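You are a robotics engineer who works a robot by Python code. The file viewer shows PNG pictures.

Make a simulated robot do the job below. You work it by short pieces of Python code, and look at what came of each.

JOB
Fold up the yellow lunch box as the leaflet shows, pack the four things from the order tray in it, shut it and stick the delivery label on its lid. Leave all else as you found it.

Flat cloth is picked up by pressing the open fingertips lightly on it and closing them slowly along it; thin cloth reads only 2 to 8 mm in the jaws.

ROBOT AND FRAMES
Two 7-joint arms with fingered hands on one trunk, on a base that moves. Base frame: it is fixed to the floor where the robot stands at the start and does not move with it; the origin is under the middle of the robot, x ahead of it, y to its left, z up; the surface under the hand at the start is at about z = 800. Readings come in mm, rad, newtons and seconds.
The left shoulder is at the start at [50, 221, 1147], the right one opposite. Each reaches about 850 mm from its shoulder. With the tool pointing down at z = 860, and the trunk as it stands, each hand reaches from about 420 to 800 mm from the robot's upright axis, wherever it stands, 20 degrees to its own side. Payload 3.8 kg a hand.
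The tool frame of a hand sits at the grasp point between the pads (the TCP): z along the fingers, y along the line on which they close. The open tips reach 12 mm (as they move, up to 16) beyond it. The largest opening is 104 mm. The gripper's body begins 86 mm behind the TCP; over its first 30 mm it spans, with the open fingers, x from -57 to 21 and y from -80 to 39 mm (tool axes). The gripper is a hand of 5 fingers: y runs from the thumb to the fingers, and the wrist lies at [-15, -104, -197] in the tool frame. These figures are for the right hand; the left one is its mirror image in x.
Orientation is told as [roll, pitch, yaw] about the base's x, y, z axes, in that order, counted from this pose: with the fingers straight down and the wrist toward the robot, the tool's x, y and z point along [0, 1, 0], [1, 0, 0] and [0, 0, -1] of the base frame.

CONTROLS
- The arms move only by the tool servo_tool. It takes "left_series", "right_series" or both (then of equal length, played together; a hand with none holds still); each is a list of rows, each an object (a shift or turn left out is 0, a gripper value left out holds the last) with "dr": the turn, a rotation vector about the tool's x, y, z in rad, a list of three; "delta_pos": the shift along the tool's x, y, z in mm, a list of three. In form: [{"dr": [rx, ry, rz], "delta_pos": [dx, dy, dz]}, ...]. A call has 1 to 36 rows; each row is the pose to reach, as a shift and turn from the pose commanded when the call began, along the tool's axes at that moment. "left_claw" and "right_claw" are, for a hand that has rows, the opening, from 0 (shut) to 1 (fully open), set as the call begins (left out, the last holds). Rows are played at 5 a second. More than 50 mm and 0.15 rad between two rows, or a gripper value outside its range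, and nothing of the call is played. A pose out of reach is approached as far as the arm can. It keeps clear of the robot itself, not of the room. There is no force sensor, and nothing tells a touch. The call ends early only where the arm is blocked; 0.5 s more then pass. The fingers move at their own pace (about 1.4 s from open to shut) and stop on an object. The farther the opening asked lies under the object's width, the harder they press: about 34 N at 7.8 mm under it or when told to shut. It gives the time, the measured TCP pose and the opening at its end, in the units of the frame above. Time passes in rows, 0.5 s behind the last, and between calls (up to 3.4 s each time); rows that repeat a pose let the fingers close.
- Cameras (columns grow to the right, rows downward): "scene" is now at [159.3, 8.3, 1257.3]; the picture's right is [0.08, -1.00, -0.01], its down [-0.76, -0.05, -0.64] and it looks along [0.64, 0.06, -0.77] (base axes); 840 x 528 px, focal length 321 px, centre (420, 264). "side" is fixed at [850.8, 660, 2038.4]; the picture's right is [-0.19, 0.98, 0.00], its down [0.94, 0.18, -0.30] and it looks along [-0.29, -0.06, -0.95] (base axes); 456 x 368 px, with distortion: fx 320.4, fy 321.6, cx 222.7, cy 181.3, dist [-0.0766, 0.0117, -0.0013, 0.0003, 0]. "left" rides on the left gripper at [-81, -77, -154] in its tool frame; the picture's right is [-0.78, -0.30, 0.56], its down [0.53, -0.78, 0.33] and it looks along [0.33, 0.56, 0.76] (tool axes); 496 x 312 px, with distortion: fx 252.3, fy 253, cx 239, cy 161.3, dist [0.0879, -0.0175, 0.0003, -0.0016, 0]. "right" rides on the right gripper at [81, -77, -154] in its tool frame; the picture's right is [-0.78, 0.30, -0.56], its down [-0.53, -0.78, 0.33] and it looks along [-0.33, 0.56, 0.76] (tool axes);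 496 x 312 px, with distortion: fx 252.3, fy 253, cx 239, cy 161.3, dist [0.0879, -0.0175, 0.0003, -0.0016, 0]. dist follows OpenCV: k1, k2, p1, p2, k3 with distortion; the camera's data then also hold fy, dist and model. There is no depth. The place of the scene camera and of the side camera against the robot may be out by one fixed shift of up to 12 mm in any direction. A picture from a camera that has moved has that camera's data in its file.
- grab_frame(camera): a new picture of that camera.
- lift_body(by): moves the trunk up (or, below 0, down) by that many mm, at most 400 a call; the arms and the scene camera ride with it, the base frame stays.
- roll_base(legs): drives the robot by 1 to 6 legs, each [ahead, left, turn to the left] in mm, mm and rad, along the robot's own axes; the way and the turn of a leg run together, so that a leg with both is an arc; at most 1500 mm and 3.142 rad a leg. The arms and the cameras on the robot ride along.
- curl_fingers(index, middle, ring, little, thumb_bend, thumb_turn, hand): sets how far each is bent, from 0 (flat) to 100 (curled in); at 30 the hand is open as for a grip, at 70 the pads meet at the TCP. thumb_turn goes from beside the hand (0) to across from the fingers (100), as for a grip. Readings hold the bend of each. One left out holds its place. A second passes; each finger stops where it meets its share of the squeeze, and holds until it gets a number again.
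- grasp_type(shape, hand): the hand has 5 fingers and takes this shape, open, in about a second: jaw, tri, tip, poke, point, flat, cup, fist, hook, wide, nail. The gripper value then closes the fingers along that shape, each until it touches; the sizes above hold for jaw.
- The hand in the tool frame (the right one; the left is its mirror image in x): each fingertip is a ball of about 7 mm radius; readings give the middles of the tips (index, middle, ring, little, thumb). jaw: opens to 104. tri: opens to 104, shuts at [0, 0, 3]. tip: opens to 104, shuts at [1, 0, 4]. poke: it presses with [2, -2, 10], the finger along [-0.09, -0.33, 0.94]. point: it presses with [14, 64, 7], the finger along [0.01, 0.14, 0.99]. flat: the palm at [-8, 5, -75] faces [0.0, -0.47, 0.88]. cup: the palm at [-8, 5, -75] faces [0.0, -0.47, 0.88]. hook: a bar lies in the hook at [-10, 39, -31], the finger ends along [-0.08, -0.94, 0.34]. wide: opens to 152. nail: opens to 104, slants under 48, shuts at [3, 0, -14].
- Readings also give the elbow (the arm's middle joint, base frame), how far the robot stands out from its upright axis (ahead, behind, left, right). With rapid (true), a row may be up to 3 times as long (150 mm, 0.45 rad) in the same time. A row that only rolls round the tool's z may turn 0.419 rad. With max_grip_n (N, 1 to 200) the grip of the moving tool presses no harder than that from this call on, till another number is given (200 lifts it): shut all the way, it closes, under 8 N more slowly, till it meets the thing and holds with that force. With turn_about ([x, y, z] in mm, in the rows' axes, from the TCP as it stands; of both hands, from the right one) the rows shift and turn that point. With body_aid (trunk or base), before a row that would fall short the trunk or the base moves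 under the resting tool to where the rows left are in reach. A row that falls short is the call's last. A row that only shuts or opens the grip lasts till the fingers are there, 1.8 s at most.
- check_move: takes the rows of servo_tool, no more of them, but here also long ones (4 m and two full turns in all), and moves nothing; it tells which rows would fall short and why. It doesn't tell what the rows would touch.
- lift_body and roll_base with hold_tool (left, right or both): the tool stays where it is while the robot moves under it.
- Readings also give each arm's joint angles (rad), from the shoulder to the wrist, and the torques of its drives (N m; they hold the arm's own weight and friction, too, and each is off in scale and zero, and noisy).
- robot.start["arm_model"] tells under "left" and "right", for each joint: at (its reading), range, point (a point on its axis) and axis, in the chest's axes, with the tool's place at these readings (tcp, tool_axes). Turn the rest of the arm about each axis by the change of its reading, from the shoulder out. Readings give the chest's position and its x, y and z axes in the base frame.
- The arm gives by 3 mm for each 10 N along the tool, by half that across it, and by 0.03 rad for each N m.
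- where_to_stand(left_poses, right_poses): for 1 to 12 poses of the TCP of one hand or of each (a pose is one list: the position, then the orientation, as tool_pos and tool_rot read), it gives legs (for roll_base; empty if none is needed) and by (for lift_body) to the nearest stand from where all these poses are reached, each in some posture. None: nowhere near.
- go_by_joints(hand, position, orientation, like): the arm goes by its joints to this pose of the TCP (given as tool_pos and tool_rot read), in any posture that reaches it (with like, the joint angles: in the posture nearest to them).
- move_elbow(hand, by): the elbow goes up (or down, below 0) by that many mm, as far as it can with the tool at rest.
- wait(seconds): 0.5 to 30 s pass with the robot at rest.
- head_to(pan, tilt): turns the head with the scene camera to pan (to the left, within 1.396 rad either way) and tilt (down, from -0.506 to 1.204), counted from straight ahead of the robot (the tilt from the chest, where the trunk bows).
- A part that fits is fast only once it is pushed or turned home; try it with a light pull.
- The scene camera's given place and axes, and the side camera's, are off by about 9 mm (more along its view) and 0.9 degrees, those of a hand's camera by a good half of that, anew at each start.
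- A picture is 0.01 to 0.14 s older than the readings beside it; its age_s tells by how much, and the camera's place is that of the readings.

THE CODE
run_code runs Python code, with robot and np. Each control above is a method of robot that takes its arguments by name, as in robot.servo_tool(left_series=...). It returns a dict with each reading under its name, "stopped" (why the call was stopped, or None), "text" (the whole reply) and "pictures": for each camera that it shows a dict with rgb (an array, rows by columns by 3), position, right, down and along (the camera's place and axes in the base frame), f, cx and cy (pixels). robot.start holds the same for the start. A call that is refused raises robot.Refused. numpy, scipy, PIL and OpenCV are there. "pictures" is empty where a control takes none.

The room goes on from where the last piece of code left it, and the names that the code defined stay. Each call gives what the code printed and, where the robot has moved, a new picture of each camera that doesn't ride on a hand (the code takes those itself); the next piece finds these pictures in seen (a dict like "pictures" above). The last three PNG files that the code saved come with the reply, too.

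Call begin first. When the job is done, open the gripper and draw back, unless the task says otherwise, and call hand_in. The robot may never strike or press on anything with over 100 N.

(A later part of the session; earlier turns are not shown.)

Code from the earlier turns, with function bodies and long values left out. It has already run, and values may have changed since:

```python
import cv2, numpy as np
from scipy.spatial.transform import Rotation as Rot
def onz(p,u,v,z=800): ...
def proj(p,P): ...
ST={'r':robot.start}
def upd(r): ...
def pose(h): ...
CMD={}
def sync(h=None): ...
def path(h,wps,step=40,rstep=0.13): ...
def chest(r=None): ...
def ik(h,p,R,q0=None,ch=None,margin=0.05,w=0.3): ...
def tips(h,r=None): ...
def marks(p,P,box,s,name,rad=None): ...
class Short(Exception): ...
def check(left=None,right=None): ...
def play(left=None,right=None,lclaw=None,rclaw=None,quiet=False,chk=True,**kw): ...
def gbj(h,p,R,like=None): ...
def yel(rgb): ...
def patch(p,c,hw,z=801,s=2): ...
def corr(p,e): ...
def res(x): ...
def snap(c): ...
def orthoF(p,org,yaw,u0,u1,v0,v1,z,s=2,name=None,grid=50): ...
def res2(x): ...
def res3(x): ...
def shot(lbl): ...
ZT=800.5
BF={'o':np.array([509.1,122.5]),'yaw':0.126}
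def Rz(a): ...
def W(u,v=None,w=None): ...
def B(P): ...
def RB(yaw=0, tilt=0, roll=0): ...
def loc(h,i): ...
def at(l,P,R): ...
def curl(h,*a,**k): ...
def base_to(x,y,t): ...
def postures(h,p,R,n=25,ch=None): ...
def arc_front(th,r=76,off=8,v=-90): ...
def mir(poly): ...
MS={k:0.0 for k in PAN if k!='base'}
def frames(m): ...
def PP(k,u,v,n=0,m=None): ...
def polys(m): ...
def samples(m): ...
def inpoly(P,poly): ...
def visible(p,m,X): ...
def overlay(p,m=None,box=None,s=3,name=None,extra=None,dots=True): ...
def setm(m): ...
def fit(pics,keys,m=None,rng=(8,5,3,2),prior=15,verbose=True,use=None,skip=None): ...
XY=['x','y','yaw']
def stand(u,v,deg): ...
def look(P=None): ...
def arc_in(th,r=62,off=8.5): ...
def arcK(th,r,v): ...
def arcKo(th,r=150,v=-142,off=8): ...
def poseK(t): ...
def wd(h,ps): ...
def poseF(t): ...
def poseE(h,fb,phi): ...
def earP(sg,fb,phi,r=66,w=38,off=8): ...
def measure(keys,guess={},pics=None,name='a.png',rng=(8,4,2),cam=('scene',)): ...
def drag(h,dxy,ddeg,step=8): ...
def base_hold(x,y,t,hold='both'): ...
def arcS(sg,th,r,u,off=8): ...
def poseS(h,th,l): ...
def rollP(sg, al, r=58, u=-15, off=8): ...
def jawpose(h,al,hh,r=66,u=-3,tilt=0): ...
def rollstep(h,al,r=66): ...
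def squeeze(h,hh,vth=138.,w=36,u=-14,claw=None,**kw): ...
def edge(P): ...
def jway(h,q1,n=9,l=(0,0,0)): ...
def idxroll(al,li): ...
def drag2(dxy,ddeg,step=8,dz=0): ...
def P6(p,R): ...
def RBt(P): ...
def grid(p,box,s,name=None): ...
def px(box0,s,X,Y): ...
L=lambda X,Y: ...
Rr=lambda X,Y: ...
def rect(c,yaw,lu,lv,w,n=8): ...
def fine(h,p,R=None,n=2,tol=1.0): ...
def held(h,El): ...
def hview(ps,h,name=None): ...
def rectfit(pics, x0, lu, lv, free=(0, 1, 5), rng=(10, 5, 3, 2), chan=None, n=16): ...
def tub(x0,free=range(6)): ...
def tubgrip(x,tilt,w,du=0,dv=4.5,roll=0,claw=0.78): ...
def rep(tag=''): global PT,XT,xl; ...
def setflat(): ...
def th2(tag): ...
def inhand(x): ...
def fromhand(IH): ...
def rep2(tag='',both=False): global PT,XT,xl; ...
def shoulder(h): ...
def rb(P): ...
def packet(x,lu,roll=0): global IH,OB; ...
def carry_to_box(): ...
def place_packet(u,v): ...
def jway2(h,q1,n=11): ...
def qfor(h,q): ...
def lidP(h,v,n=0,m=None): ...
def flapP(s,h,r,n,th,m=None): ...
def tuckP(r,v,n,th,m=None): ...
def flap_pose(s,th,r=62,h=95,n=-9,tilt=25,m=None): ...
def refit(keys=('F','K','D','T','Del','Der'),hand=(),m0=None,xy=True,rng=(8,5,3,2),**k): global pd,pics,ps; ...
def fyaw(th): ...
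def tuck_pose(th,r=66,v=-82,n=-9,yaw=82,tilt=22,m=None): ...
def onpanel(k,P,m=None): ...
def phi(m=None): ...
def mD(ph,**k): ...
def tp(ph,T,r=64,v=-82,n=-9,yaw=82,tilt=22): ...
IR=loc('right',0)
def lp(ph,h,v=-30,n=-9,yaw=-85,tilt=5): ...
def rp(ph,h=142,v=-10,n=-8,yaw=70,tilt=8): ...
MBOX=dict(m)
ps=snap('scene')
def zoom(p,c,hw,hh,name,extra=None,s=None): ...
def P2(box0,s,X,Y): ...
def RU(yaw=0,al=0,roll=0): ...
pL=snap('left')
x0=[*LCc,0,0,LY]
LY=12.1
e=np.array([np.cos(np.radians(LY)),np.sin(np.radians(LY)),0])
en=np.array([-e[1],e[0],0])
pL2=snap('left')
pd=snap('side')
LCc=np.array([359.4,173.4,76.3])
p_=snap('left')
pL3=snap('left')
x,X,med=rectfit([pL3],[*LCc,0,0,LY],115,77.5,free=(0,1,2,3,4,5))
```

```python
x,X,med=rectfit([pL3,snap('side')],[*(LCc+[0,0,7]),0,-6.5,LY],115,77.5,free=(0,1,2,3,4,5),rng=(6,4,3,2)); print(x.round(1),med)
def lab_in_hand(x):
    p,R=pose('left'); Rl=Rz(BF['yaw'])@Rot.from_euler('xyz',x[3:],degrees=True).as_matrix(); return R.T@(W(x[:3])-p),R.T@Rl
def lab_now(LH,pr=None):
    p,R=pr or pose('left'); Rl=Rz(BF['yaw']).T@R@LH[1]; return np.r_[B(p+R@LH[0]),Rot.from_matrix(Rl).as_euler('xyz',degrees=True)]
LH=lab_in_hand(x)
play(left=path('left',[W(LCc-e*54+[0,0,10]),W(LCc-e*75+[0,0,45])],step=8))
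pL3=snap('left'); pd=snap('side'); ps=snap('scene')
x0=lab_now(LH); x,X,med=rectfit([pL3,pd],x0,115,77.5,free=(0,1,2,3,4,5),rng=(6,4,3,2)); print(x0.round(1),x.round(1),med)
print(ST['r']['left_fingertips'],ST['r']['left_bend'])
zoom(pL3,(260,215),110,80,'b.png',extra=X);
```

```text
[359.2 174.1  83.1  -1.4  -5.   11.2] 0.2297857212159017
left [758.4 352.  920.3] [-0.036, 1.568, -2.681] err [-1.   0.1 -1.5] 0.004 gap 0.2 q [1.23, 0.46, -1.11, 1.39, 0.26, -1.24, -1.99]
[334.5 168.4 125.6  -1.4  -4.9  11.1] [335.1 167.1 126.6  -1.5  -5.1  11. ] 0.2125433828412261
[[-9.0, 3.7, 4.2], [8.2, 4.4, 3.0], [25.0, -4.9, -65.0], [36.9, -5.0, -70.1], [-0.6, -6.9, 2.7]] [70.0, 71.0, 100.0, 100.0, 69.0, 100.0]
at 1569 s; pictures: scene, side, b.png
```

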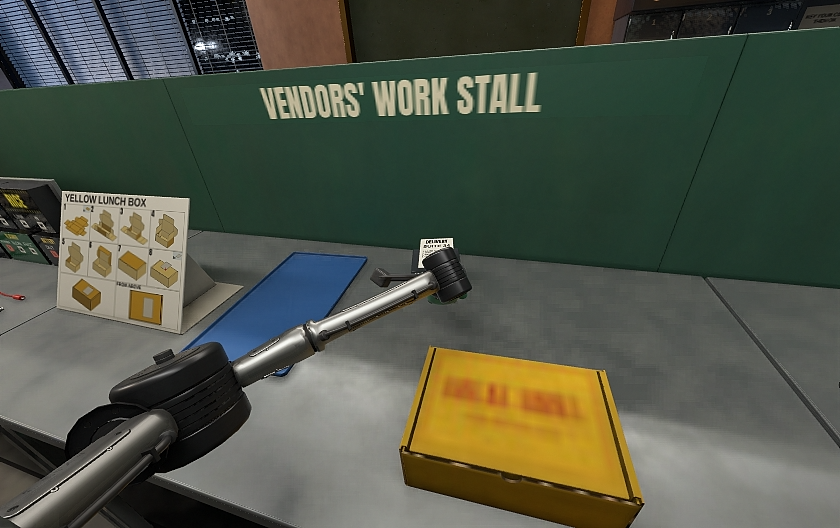

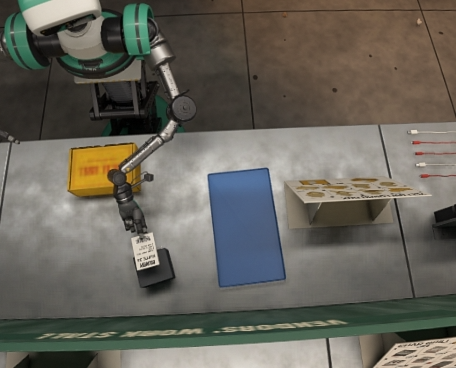

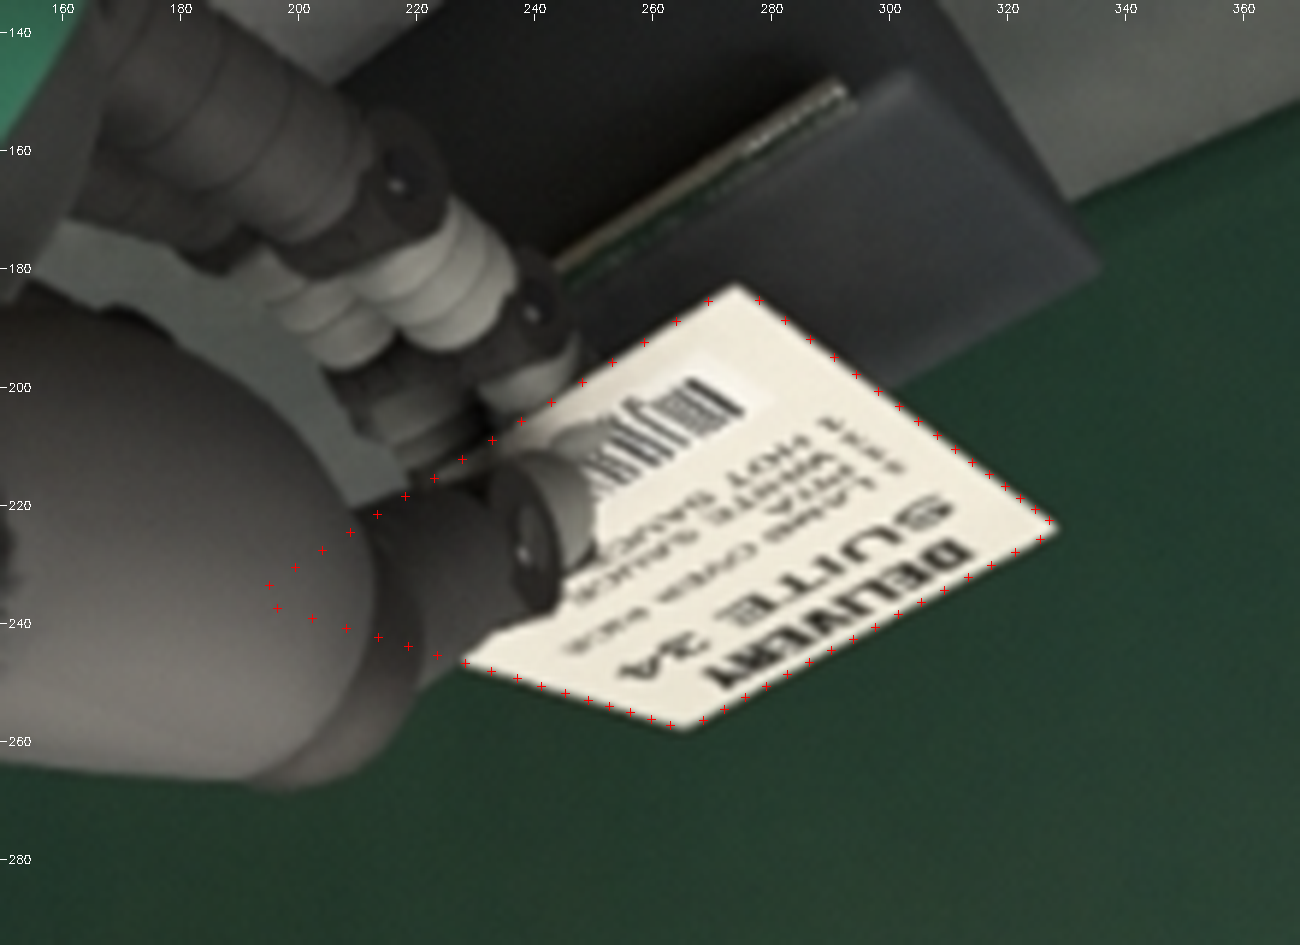

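```python
LH=lab_in_hand(x); print(LH[0].round(1))
def lab_pose(far,al,yaw=0,roll=0):
    Rl=Rz(BF['yaw'])@Rot.from_euler('xyz',[roll,al,yaw],degrees=True).as_matrix(); c=W(far)-Rl@np.array([57.5,0,0]); R=Rl@LH[1].T
    return (c-R@LH[0],R)
cp,cR=chest(); bx=B([*ST['r']['robot x, y, heading'][:2],0]); print(bx)
a=lab_pose([57,-19.5,92],20); print(B(a[0]))
pin=at(IR,W(48,-19.5,102),RB(85,10))
for bu,bv in ((-450,0),(-520,-60),(-560,-60),(-560,-120),(-600,-100),(-520,-120)):
    d=W(bu,bv,0)-W(bx[0],bx[1],0); ch=(cp+d,cR)
    q,e1=ik('left',*a,[1.3,0.4,-1.3,1.8,0.4,-1.5,-1.8],ch=ch); q2,e2=ik('right',*pin,[0.9,0.8,-0.4,1.6,1.8,-1.4,-0.8],ch=ch)
    print(bu,bv,q.round(2),round(e1,1),q2.round(2),round(e2,1))
```

```text
[ 1.8 -7.  50.8]
[-461.5   13.2 -800.5]
[-45.9 -18.7 127.1]
-450 0 [ 1.4  0.3 -1.4  2.2  0.9 -2.  -1.4] 0.0 [ 1.   0.6 -0.7  1.7  1.5 -1.4 -0.8] 0.0
-520 -60 [ 1.3  0.6 -1.2  2.2  0.8 -1.9 -1.7] 0.0 [ 1.2  0.3 -0.8  1.3  1.5 -1.4 -0.9] 0.0
-560 -60 [ 1.3  0.5 -1.2  2.1  0.8 -1.8 -1.8] 0.0 [ 1.3  0.2 -0.8  1.   1.5 -1.4 -1. ] 0.0
-560 -120 [ 1.3  0.8 -1.2  2.2  0.8 -1.7 -1.9] 0.0 [ 1.3  0.1 -0.8  0.9  1.5 -1.3 -1. ] 0.0
-600 -100 [ 1.3  0.6 -1.2  2.   0.8 -1.7 -1.9] 0.0 [ 1.5 -0.1 -0.8  0.3  1.5 -1.3 -1.3] 0.0
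-520 -120 [ 1.3  0.8 -1.2  2.3  0.9 -1.8 -1.8] 0.0 [ 1.2  0.2 -0.8  1.2  1.4 -1.3 -0.8] 0.0
at 1569 s; pictures: none, as the robot has not moved
```

```python
play(left=path('left',[W(230,130,190)],step=20),quiet=True)
cmdL=CMD['left']
stand(-548,-60,-2); look(W(10,-20,90))
m=refit(m0=MBOX,keys=('F','K','D'),hand=('right',),use=None); 
a=lab_pose([57,-19.5,135],20)
pl=path('left',[a],step=20,rstep=0.06); print(wd('left',pl))
play(left=pl)
pL3=snap('left'); pd=snap('side'); ps=snap('scene')
x0=lab_now(LH); x,X,med=rectfit([pL3],x0,115,77.5,free=(0,1,2,3,4,5),rng=(4,3,2)); print(x0.round(1),x.round(1),med)
print(ST['r']['left_fingertips'],ST['r']['left_bend'])
overlay(pL3,m,(0,0,496,312),3,'b.png',extra=X);
```

```text
base [18.7, -91.8, 0.254] None
{'x': 529.9, 'y': 120.7, 'yaw': 16.3, 'F': 88.9, 'K': 92.7, 'D': 88.9} med 0.39
[448, 437, 426, 416, 406, 397, 388, 380, 373, 366, 360]
left [491.9  90.8 970.2] [-0.081, 1.127, -2.925] err [ 2.   1.1 -0.4] 0.004 gap 0.2 q [1.35, 0.49, -1.13, 2.1, 0.87, -1.92, -1.8]
[  5.1 -19.2 154.2   0.1  20.1  -0.2] [  3.  -18.1 154.8   1.2  19.8   1.1] 0.041151730373607656
[[-9.0, 3.7, 4.2], [8.2, 4.4, 3.0], [25.6, -4.5, -65.1], [37.3, -5.1, -71.1], [-0.6, -6.9, 2.7]] [70.0, 71.0, 100.0, 100.0, 69.0, 100.0]
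at 1576 s; pictures: scene, side, b.png
```

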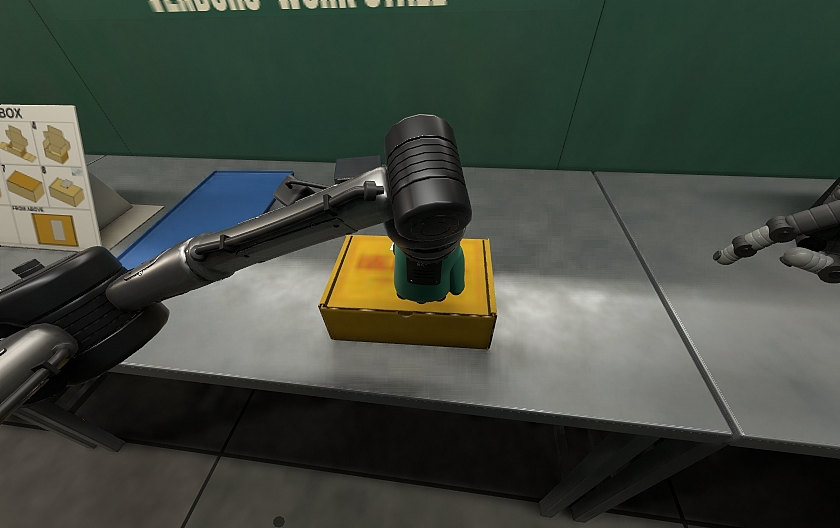

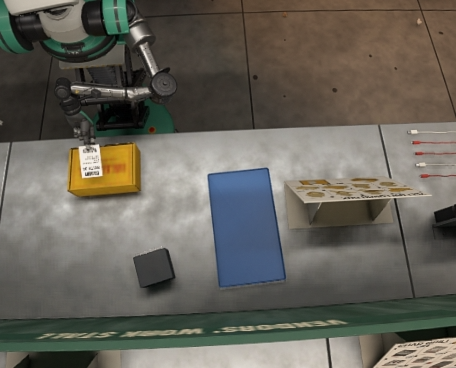

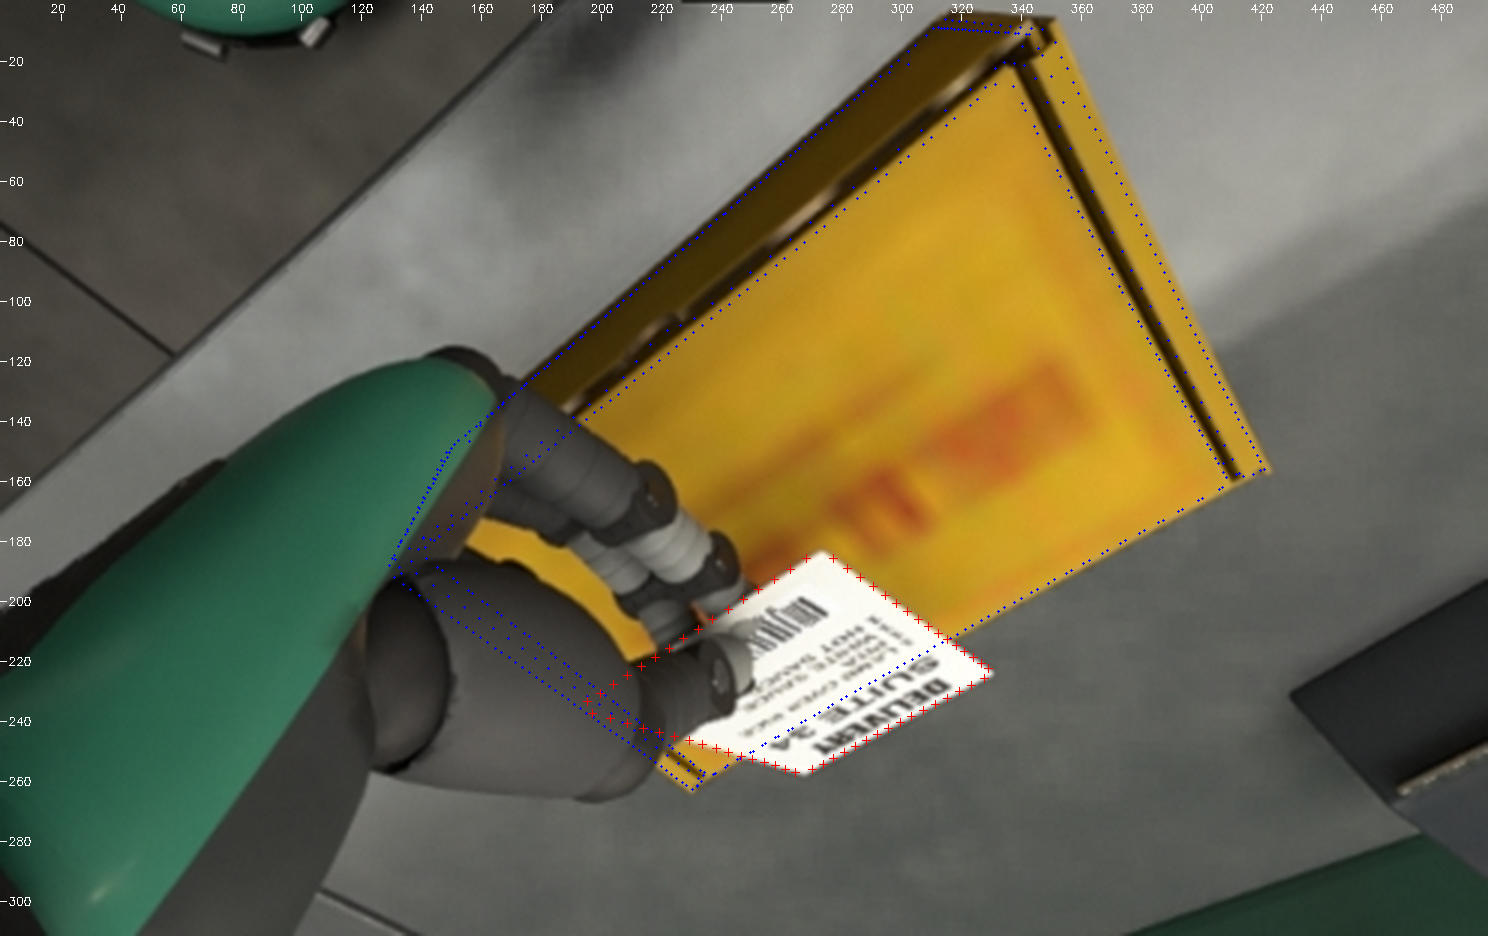

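```python
setm(m); IR=loc('right',0); print(B(tips('right')[0]))
pr=path('right',[at(IR,W(20,-220,190),RB(68,10)),at(IR,W(55,-110,140),RB(72,10))],step=30); print(wd('right',pr))
a=lab_pose([57,-19.5,97],20)
play(left=path('left',[a],step=6),right=pr); fine('left',a[0],tol=0.8)
pL3=snap('left'); pR=snap('right'); pd=snap('side'); ps=snap('scene')
x0=lab_now(LH); chb=lambda r:r[...,2]
x,X,med=rectfit([pL3,pR,pd],x0,115,77.5,free=(0,1,2,3,4,5),rng=(5,4,3,2),chan=chb); print(x0.round(1),x.round(1),med)
m=fit([pL3,pR,pd,ps],XY+['F','K','D'],MS)
overlay(pL3,m,(0,0,496,312),3,'b.png',extra=X); overlay(pR,m,(0,0,496,312),3,'c.png',extra=X);
```

```text
[-134.  -308.   251.8]
[381, 395, 410, 427, 445, 464, 484, 488, 493, 499, 506, 515]
left [492.1  92.  931.8] [-0.081, 1.127, -2.923] err [ 1.   2.2 -0.8] 0.004 gap 0.2 q [1.4, 0.56, -1.3, 2.1, 0.87, -1.77, -1.74]
right [626.9 -34.  925. ] [0.006, -0.171, 1.545] err [ 2.3 -1.9 -3.4] 0.008 gap 95.9 q [-1.09, 2.48, 1.02, 1.37, 2.66, -0.76, -1.13]
fine [ 0.7  0.6 -0.3]
[  3.8 -19.2 116.3   0.1  20.1  -0.2] [  0.6 -18.9 118.2   1.3  19.9   0.7] 0.4696805153633441
{'x': 530.8, 'y': 121.0, 'yaw': 16.2, 'F': 89.6, 'K': 92.6, 'D': 88.7} med 0.41
at 1581 s; pictures: scene, side, b.png, c.png
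```

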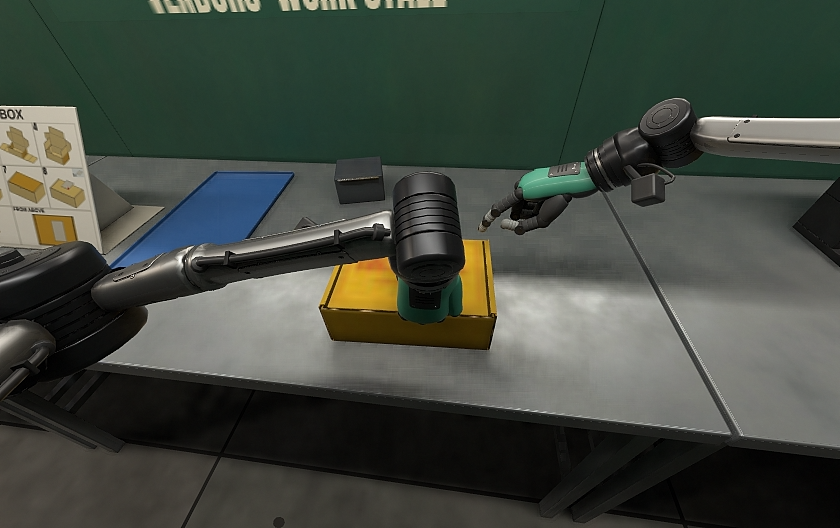

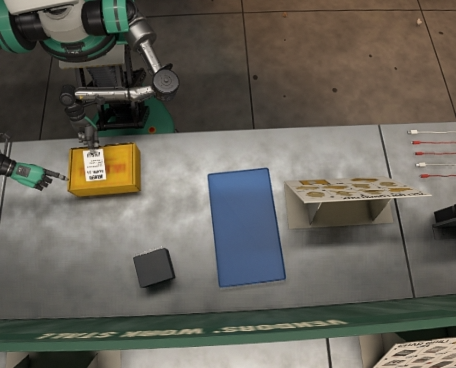

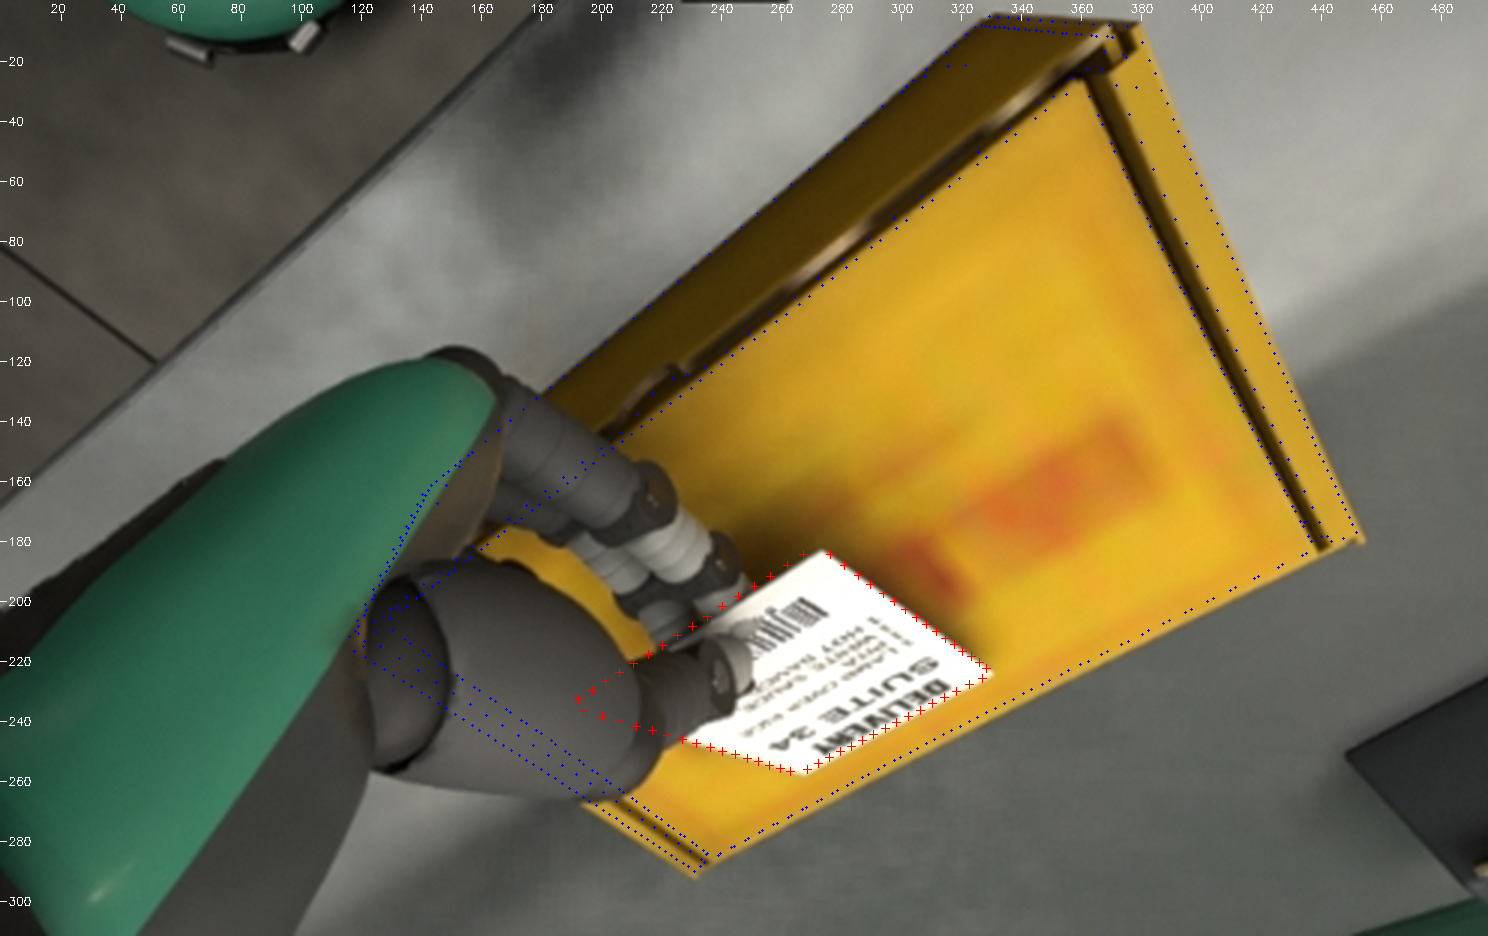

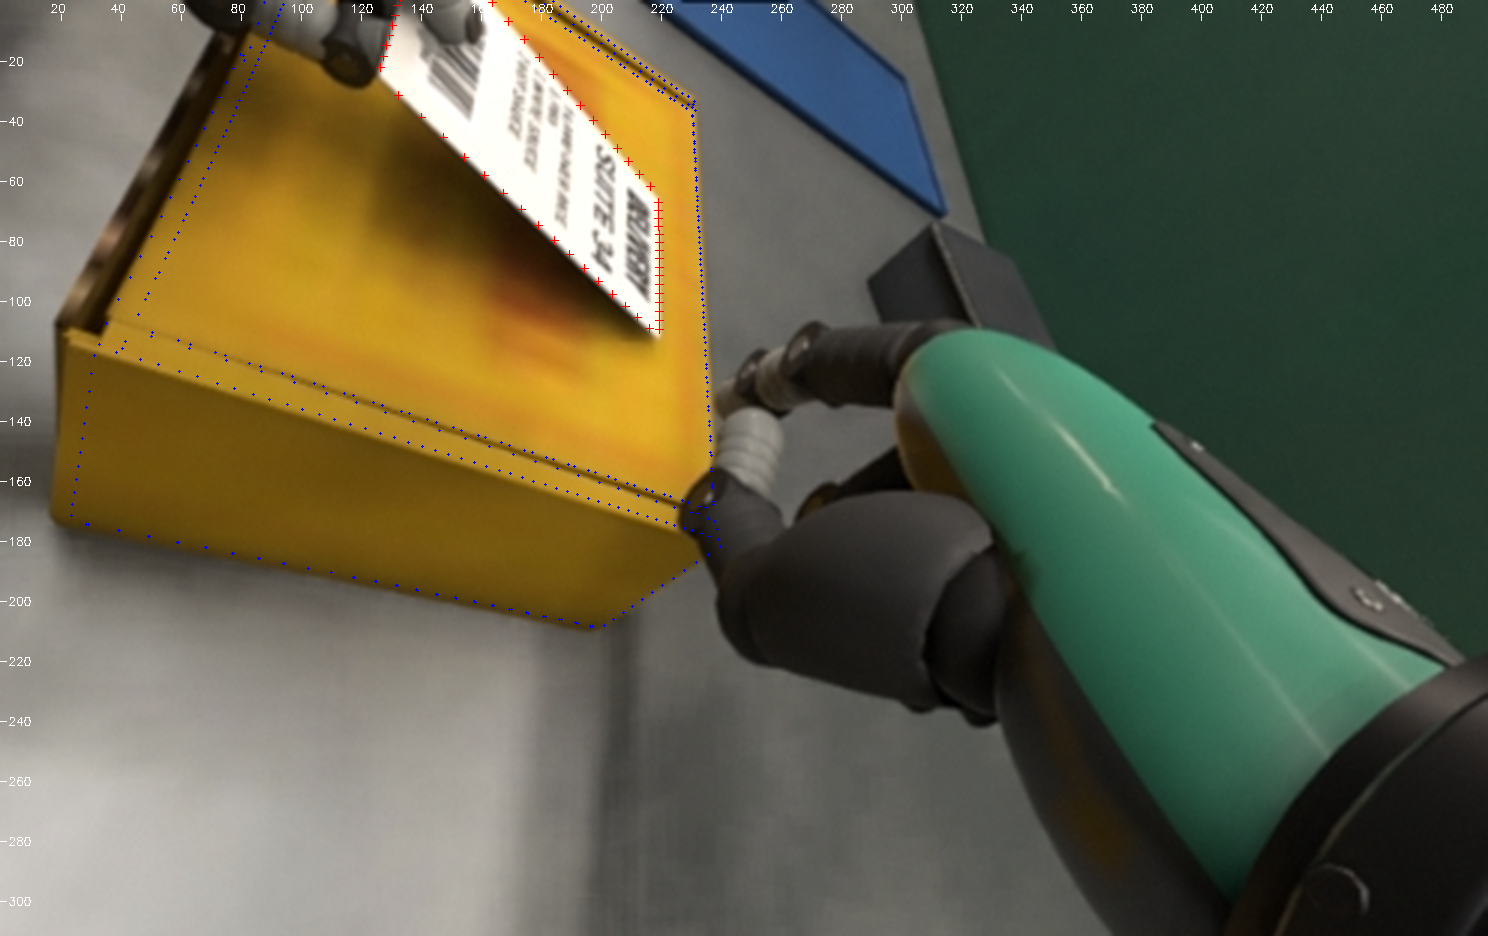

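```python
a=lab_pose([57,-19.5,112],20)
play(left=path('left',[a],step=6),right=path('right',[at(IR,W(20,-220,220),RB(68,10)),at(IR,W(-60,-280,250),RB(68,10))],step=30))
tg=at(IR,W(-20,-230,240),RB(68,10))
for like in ([0.8,0.8,-0.3,1.7,1.8,-1.5,-0.7],):
    qr,e_=ik('right',*tg,like); print(qr.round(2),e_); print(jway2('right',qr,9))
```

```text
left [492.4  89.3 946.6] [-0.081, 1.127, -2.923] err [ 1.3 -0.5 -1. ] 0.004 gap 0.2 q [1.42, 0.55, -1.27, 2.1, 0.9, -1.8, -1.74]
right [ 560.4 -224.  1036.9] [0.001, -0.174, 1.471] err [ 2.8  4.2 -1.5] 0.001 gap 95.9 q [-0.61, 1.84, 0.9, 1.76, 2.42, -1.11, -0.96]
[ 1.   0.8 -0.3  1.7  1.7 -1.6 -0.6] 0.00021722560605122432
[[ -68. -341.  237. -192. -415.  386. -421. -562.  383.]
 [ -78. -398.  240. -211. -454.  389. -453. -572.  365.]
 [ -89. -436.  234. -226. -482.  382. -474. -577.  336.]
 [ -95. -454.  221. -233. -498.  369. -481. -576.  301.]
 [ -93. -451.  207. -230. -500.  355. -473. -571.  266.]
 [ -82. -430.  197. -216. -487.  344. -451. -560.  236.]
 [ -65. -393.  196. -195. -459.  343. -416. -545.  215.]
 [ -47. -346.  206. -173. -419.  354. -374. -525.  208.]
 [ -31. -293.  228. -155. -366.  377. -329. -500.  215.]]
at 1583 s; pictures: scene, side
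```

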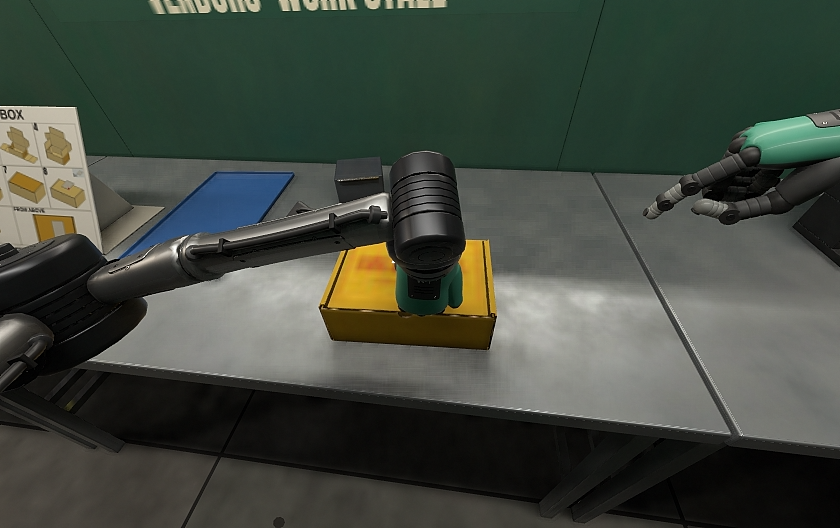

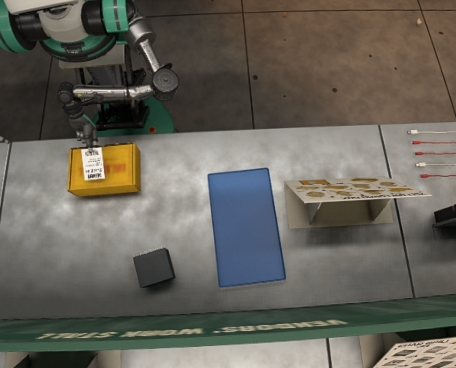

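```python
gbj('right',*tg,like=[1.0,0.7,-0.3,1.7,1.7,-1.6,-0.6]); sync('left')
if ST['r']['right_joint angles'][1]>1.1:
    upd(robot.move_elbow(hand='right',by=-60)); sync(); print(ST['r']['right_joint angles'])
play(right=path('right',[at(IR,W(50,-100,160),RB(72,10)),at(IR,W(50,-70,135),RB(72,10))],step=30))
print(B(pose('left')[0]),lab_now(LH).round(1))
```

```text
right None [582.3, -169.4, 1028.2] [0.004, -0.177, 1.473] [1.079, 0.897, -0.431, 1.684, 1.724, -1.527, -0.628]
right [607.3   3.6 922. ] [-0.004, -0.169, 1.536] err [-1.2 -1.2 -1.4] 0.009 gap 95.9 q [1.14, 0.47, -0.71, 1.42, 1.43, -1.32, -0.68]
[-44.8 -19.6 146.2] [  4.1 -20.5 130.7   0.1  20.1  -0.2]
at 1589 s; pictures: scene, side
```

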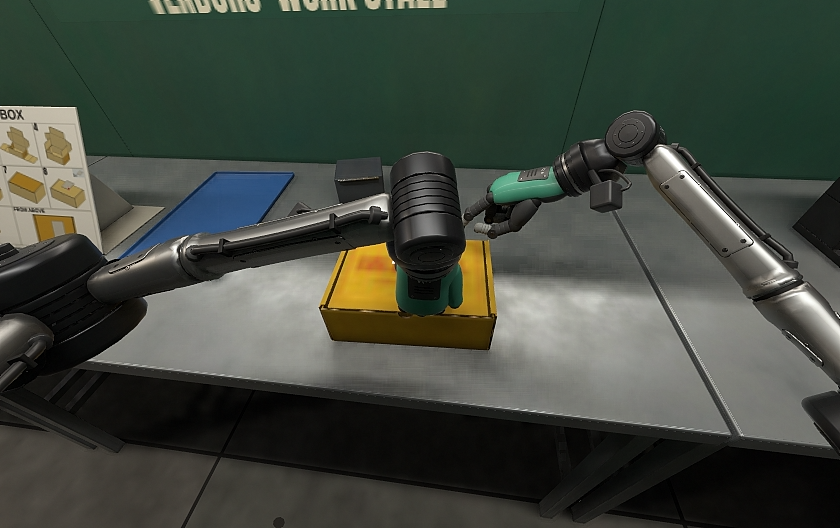

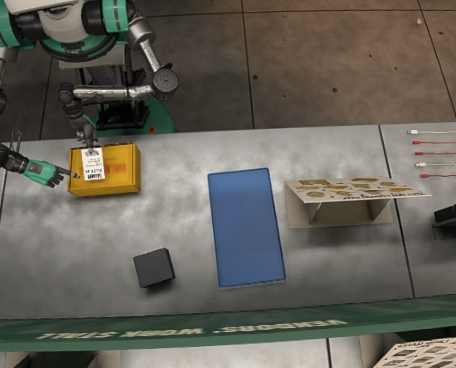

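```python
a=lab_pose([57.5,-19.5,93.5],20,yaw=-0.3,roll=-0.6)
play(left=path('left',[a],step=4)); fine('left',a[0],tol=0.7)
pL3=snap('left'); pR=snap('right'); pd=snap('side'); ps=snap('scene')
x0=lab_now(LH); print('kin',x0.round(1))
def far_of(x): return x[:3]+Rot.from_euler('xyz',x[3:],degrees=True).as_matrix()@[57.5,0,0]
for nm,p_ in (('L',pL3),('R',pR),('side',pd)):
    x,X,med=rectfit([p_],x0,115,77.5,free=(0,1,5) if nm=='side' else (0,1,2,3,4,5),rng=(6,4,3,2),chan=chb)
    mm=fit([p_],XY+([] if nm=='side' else ['z']),MS,verbose=False)
    db=B([mm['x'],mm['y'],ZT+mm['z']-MS['z']])
    print(nm,x.round(1),'far',far_of(x).round(1),'box off',db.round(1),round(mm['yaw']-MS['yaw'],1),'rel far',(far_of(x)-db).round(1))
    if nm!='side': overlay(p_,mm,(0,0,496,312),3,'b.png' if nm=='L' else 'c.png',extra=X)
```

```text
left [492.6  92.6 930.2] [-0.063, 1.13, -2.897] err [1.2 2.2 1.1] 0.009 gap 0.2 q [1.39, 0.56, -1.3, 2.1, 0.86, -1.76, -1.73]
fine [-0.4 -1.4 -0.8]
kin [  2.7 -20.  112.4  -0.4  20.    0.2]
L [  3.9 -16.2 112.7   1.3  19.6   2.7] far [ 58.  -13.7  93.4] box off [0.2 0.2 2.3] 0.0 rel far [ 57.8 -13.9  91.1]
R [  2.  -18.4 114.8   0.8  20.2   2.2] far [ 56.  -16.4  95. ] box off [-1.  -3.9  2.6] -0.6 rel far [ 56.9 -12.5  92.4]
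side [ -1.7 -15.2 112.4  -0.4  20.    2.1] far [ 52.2 -13.1  92.7] box off [-1.7  1.3  0. ] 0.0 rel far [ 53.9 -14.4  92.7]
at 1591 s; pictures: scene, side, b.png, c.png
```

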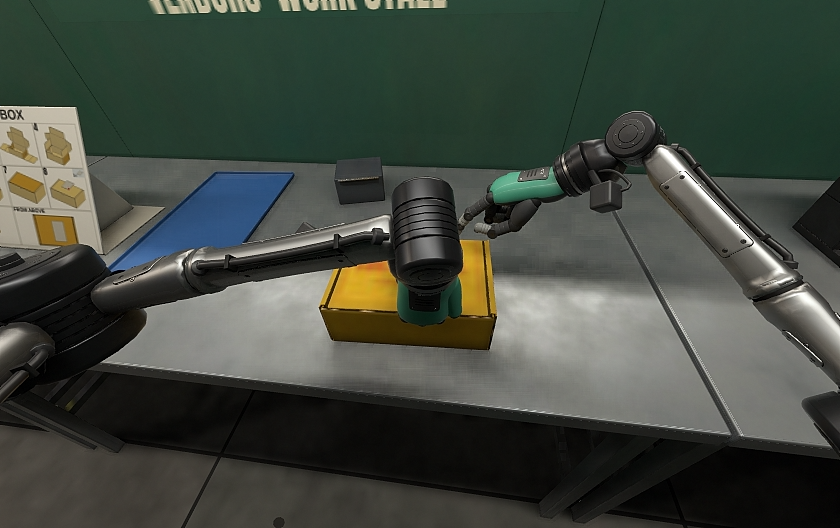

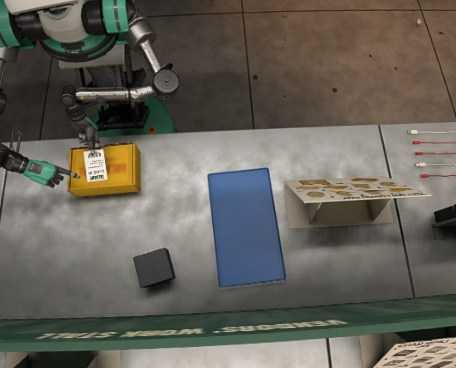

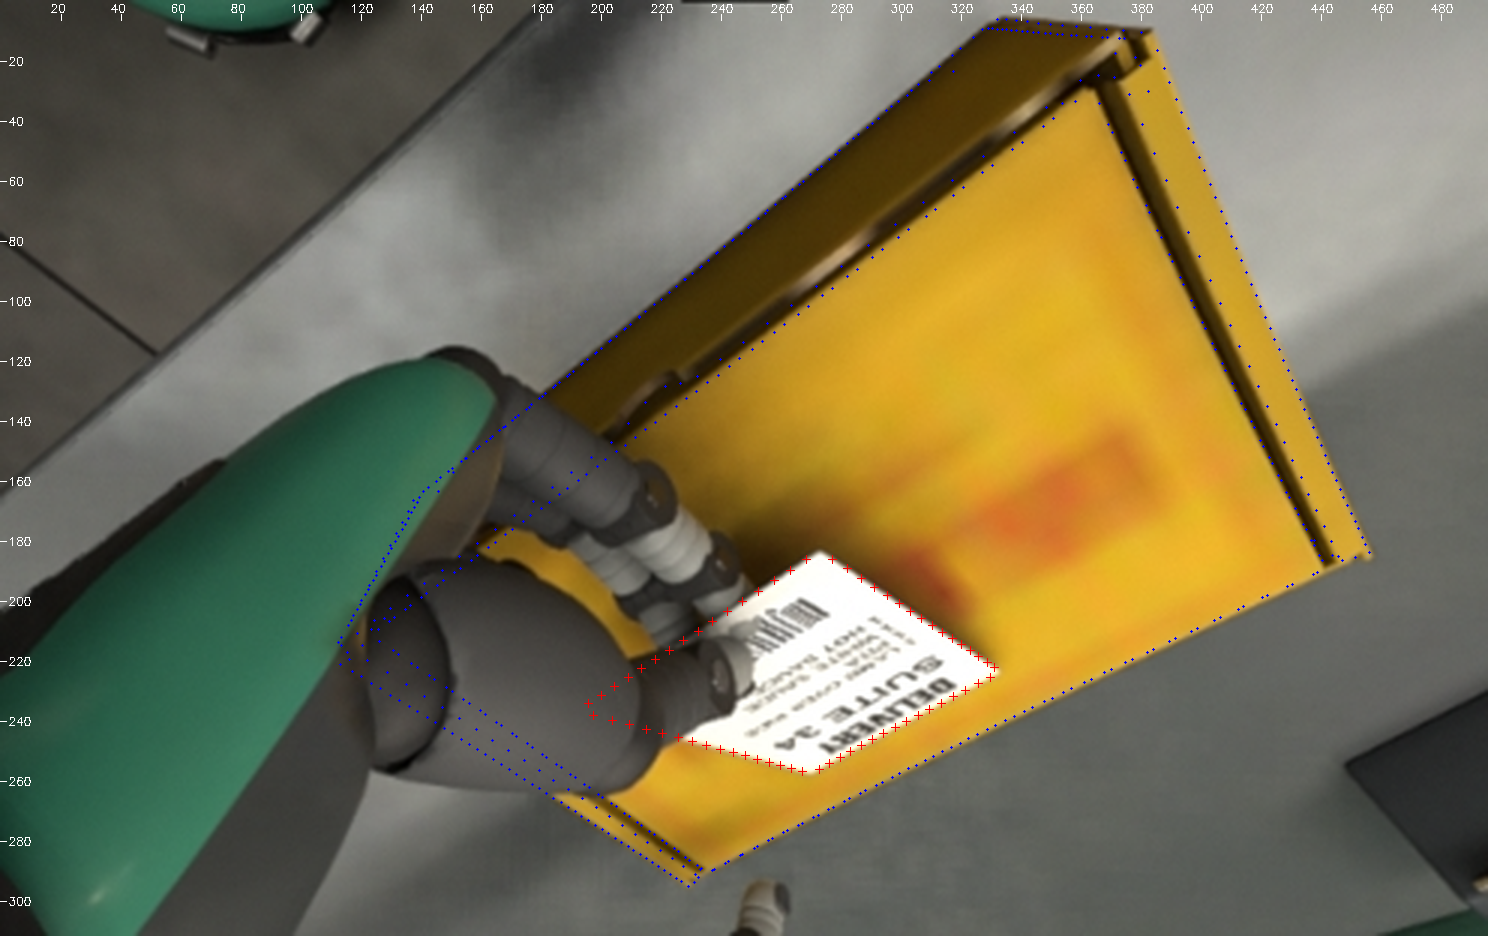

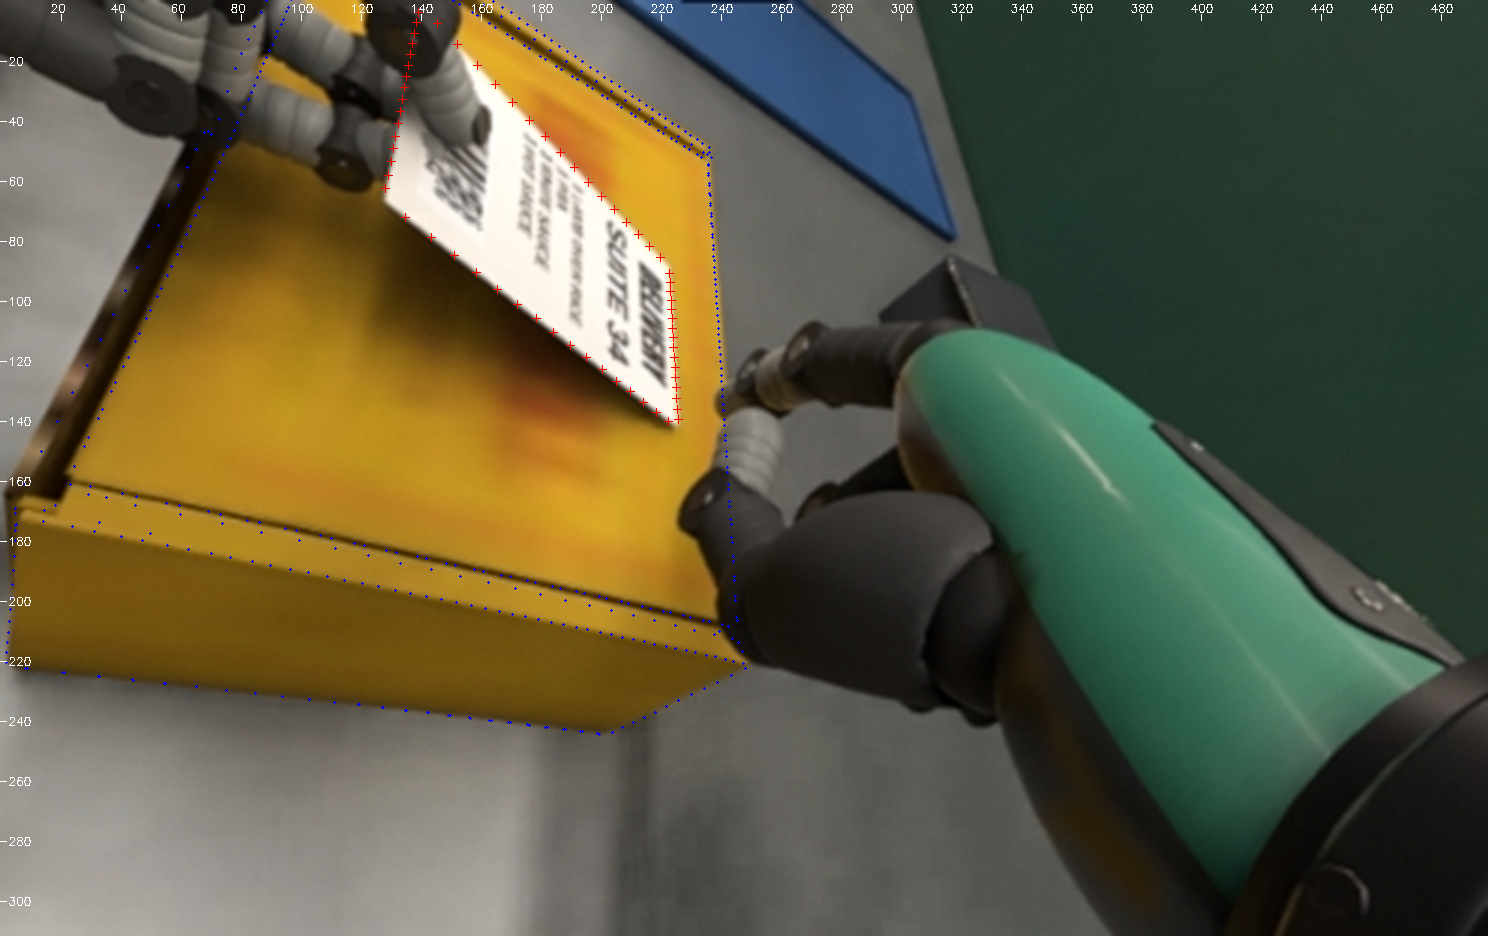

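```python
LH=lab_in_hand(np.array([2.5,-16.0,112.6,1.0,19.9,2.4]))
p,R=CMD['left']; play(left=path('left',[p+np.array([0,0,6.])],step=3),quiet=True)
a=lab_pose([57,-19.5,99],20); play(left=path('left',[a],step=3,rstep=0.02),quiet=True); fine('left',a[0],tol=0.7)
def meas(show=True):
    global pL3,pR,pd
    pL3=snap('left'); pR=snap('right'); pd=snap('side')
    x0=lab_now(LH); print('kin',x0.round(1),far_of(x0).round(1))
    for nm,p_ in (('L',pL3),('R',pR),('side',pd)):
        x,X,med=rectfit([p_],x0,115,77.5,free=(0,1,5) if nm=='side' else (0,1,2,3,4,5),rng=(6,4,3,2),chan=chb)
        mm=fit([p_],XY+([] if nm=='side' else ['z']),MS,verbose=False)
        db=B([mm['x'],mm['y'],ZT+mm['z']-MS['z']])
        print(nm,x.round(1),'box off',db.round(1),round(mm['yaw']-MS['yaw'],1),'rel far',(far_of(x)-db).round(1),round(med,2))
        if nm!='side' and show: overlay(p_,mm,(0,0,496,312),3,'b.png' if nm=='L' else 'c.png',extra=X,dots=False)
meas(False)
```

```text
fine [-0.2 -0.8  0.3]
kin [  2.6 -20.  119.1  -0.   19.8   0.2] [ 56.7 -19.8  99.6]
L [  3.7 -22.4 118.7  -0.3  19.4   0.3] box off [ 0.1 -1.1  3.3] -0.1 rel far [ 57.9 -21.1  96.3] 0.02
R [  2.1 -23.2 120.3  -0.8  20.1  -0.2] box off [-1.2 -3.8  2.5] -0.5 rel far [ 57.3 -19.6  98. ] 0.04
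side [ -1.3 -19.8 119.1  -0.   19.8   0.1] box off [-1.4  1.6  0. ] 0.1 rel far [ 54.2 -21.2  99.6] 0.02
at 1594 s; pictures: scene, side
```

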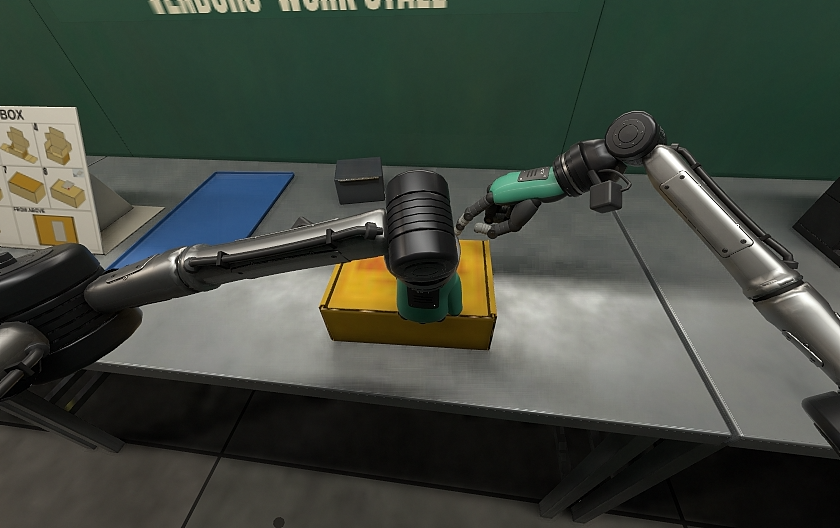

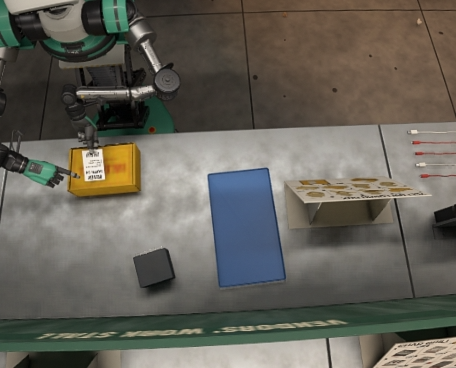

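```python
p,R=CMD['left']; play(left=path('left',[p+Rz(BF['yaw'])@np.array([0,0.6,-6.])],step=2),quiet=True)
pinR=RB(72,10)
play(right=path('right',[at(IR,W(48,-22,130),pinR),at(IR,W(47.5,-22,110),pinR)],step=10),quiet=True); fine('right',at(IR,W(47.5,-22,110),pinR)[0],tol=0.8)
print(B(tips('right')[0]).round(1))
meas()
```

```text
fine [-0.1  0.2  0.6]
[ 47.8 -21.8 110.3]
kin [  3.8 -16.6 113.1  -0.   19.8   0.2] [ 57.9 -16.4  93.6]
L [  4.1 -19.6 112.5  -0.2  19.6   0.4] box off [-0.7 -0.5  3.2] -0.1 rel far [ 59.  -18.6  90. ] 0.03
R [  2.5 -18.3 110.9  -0.1  19.8  -0.5] box off [-1.9 -3.6  2.1] -0.5 rel far [ 58.5 -15.1  89.3] 0.04
side [ -0.5 -17.1 113.1  -0.   19.8   0.2] box off [-1.4  4.4  0. ] 1.7 rel far [ 54.9 -21.3  93.6] 0.02
at 1597 s; pictures: scene, side, b.png, c.png
```

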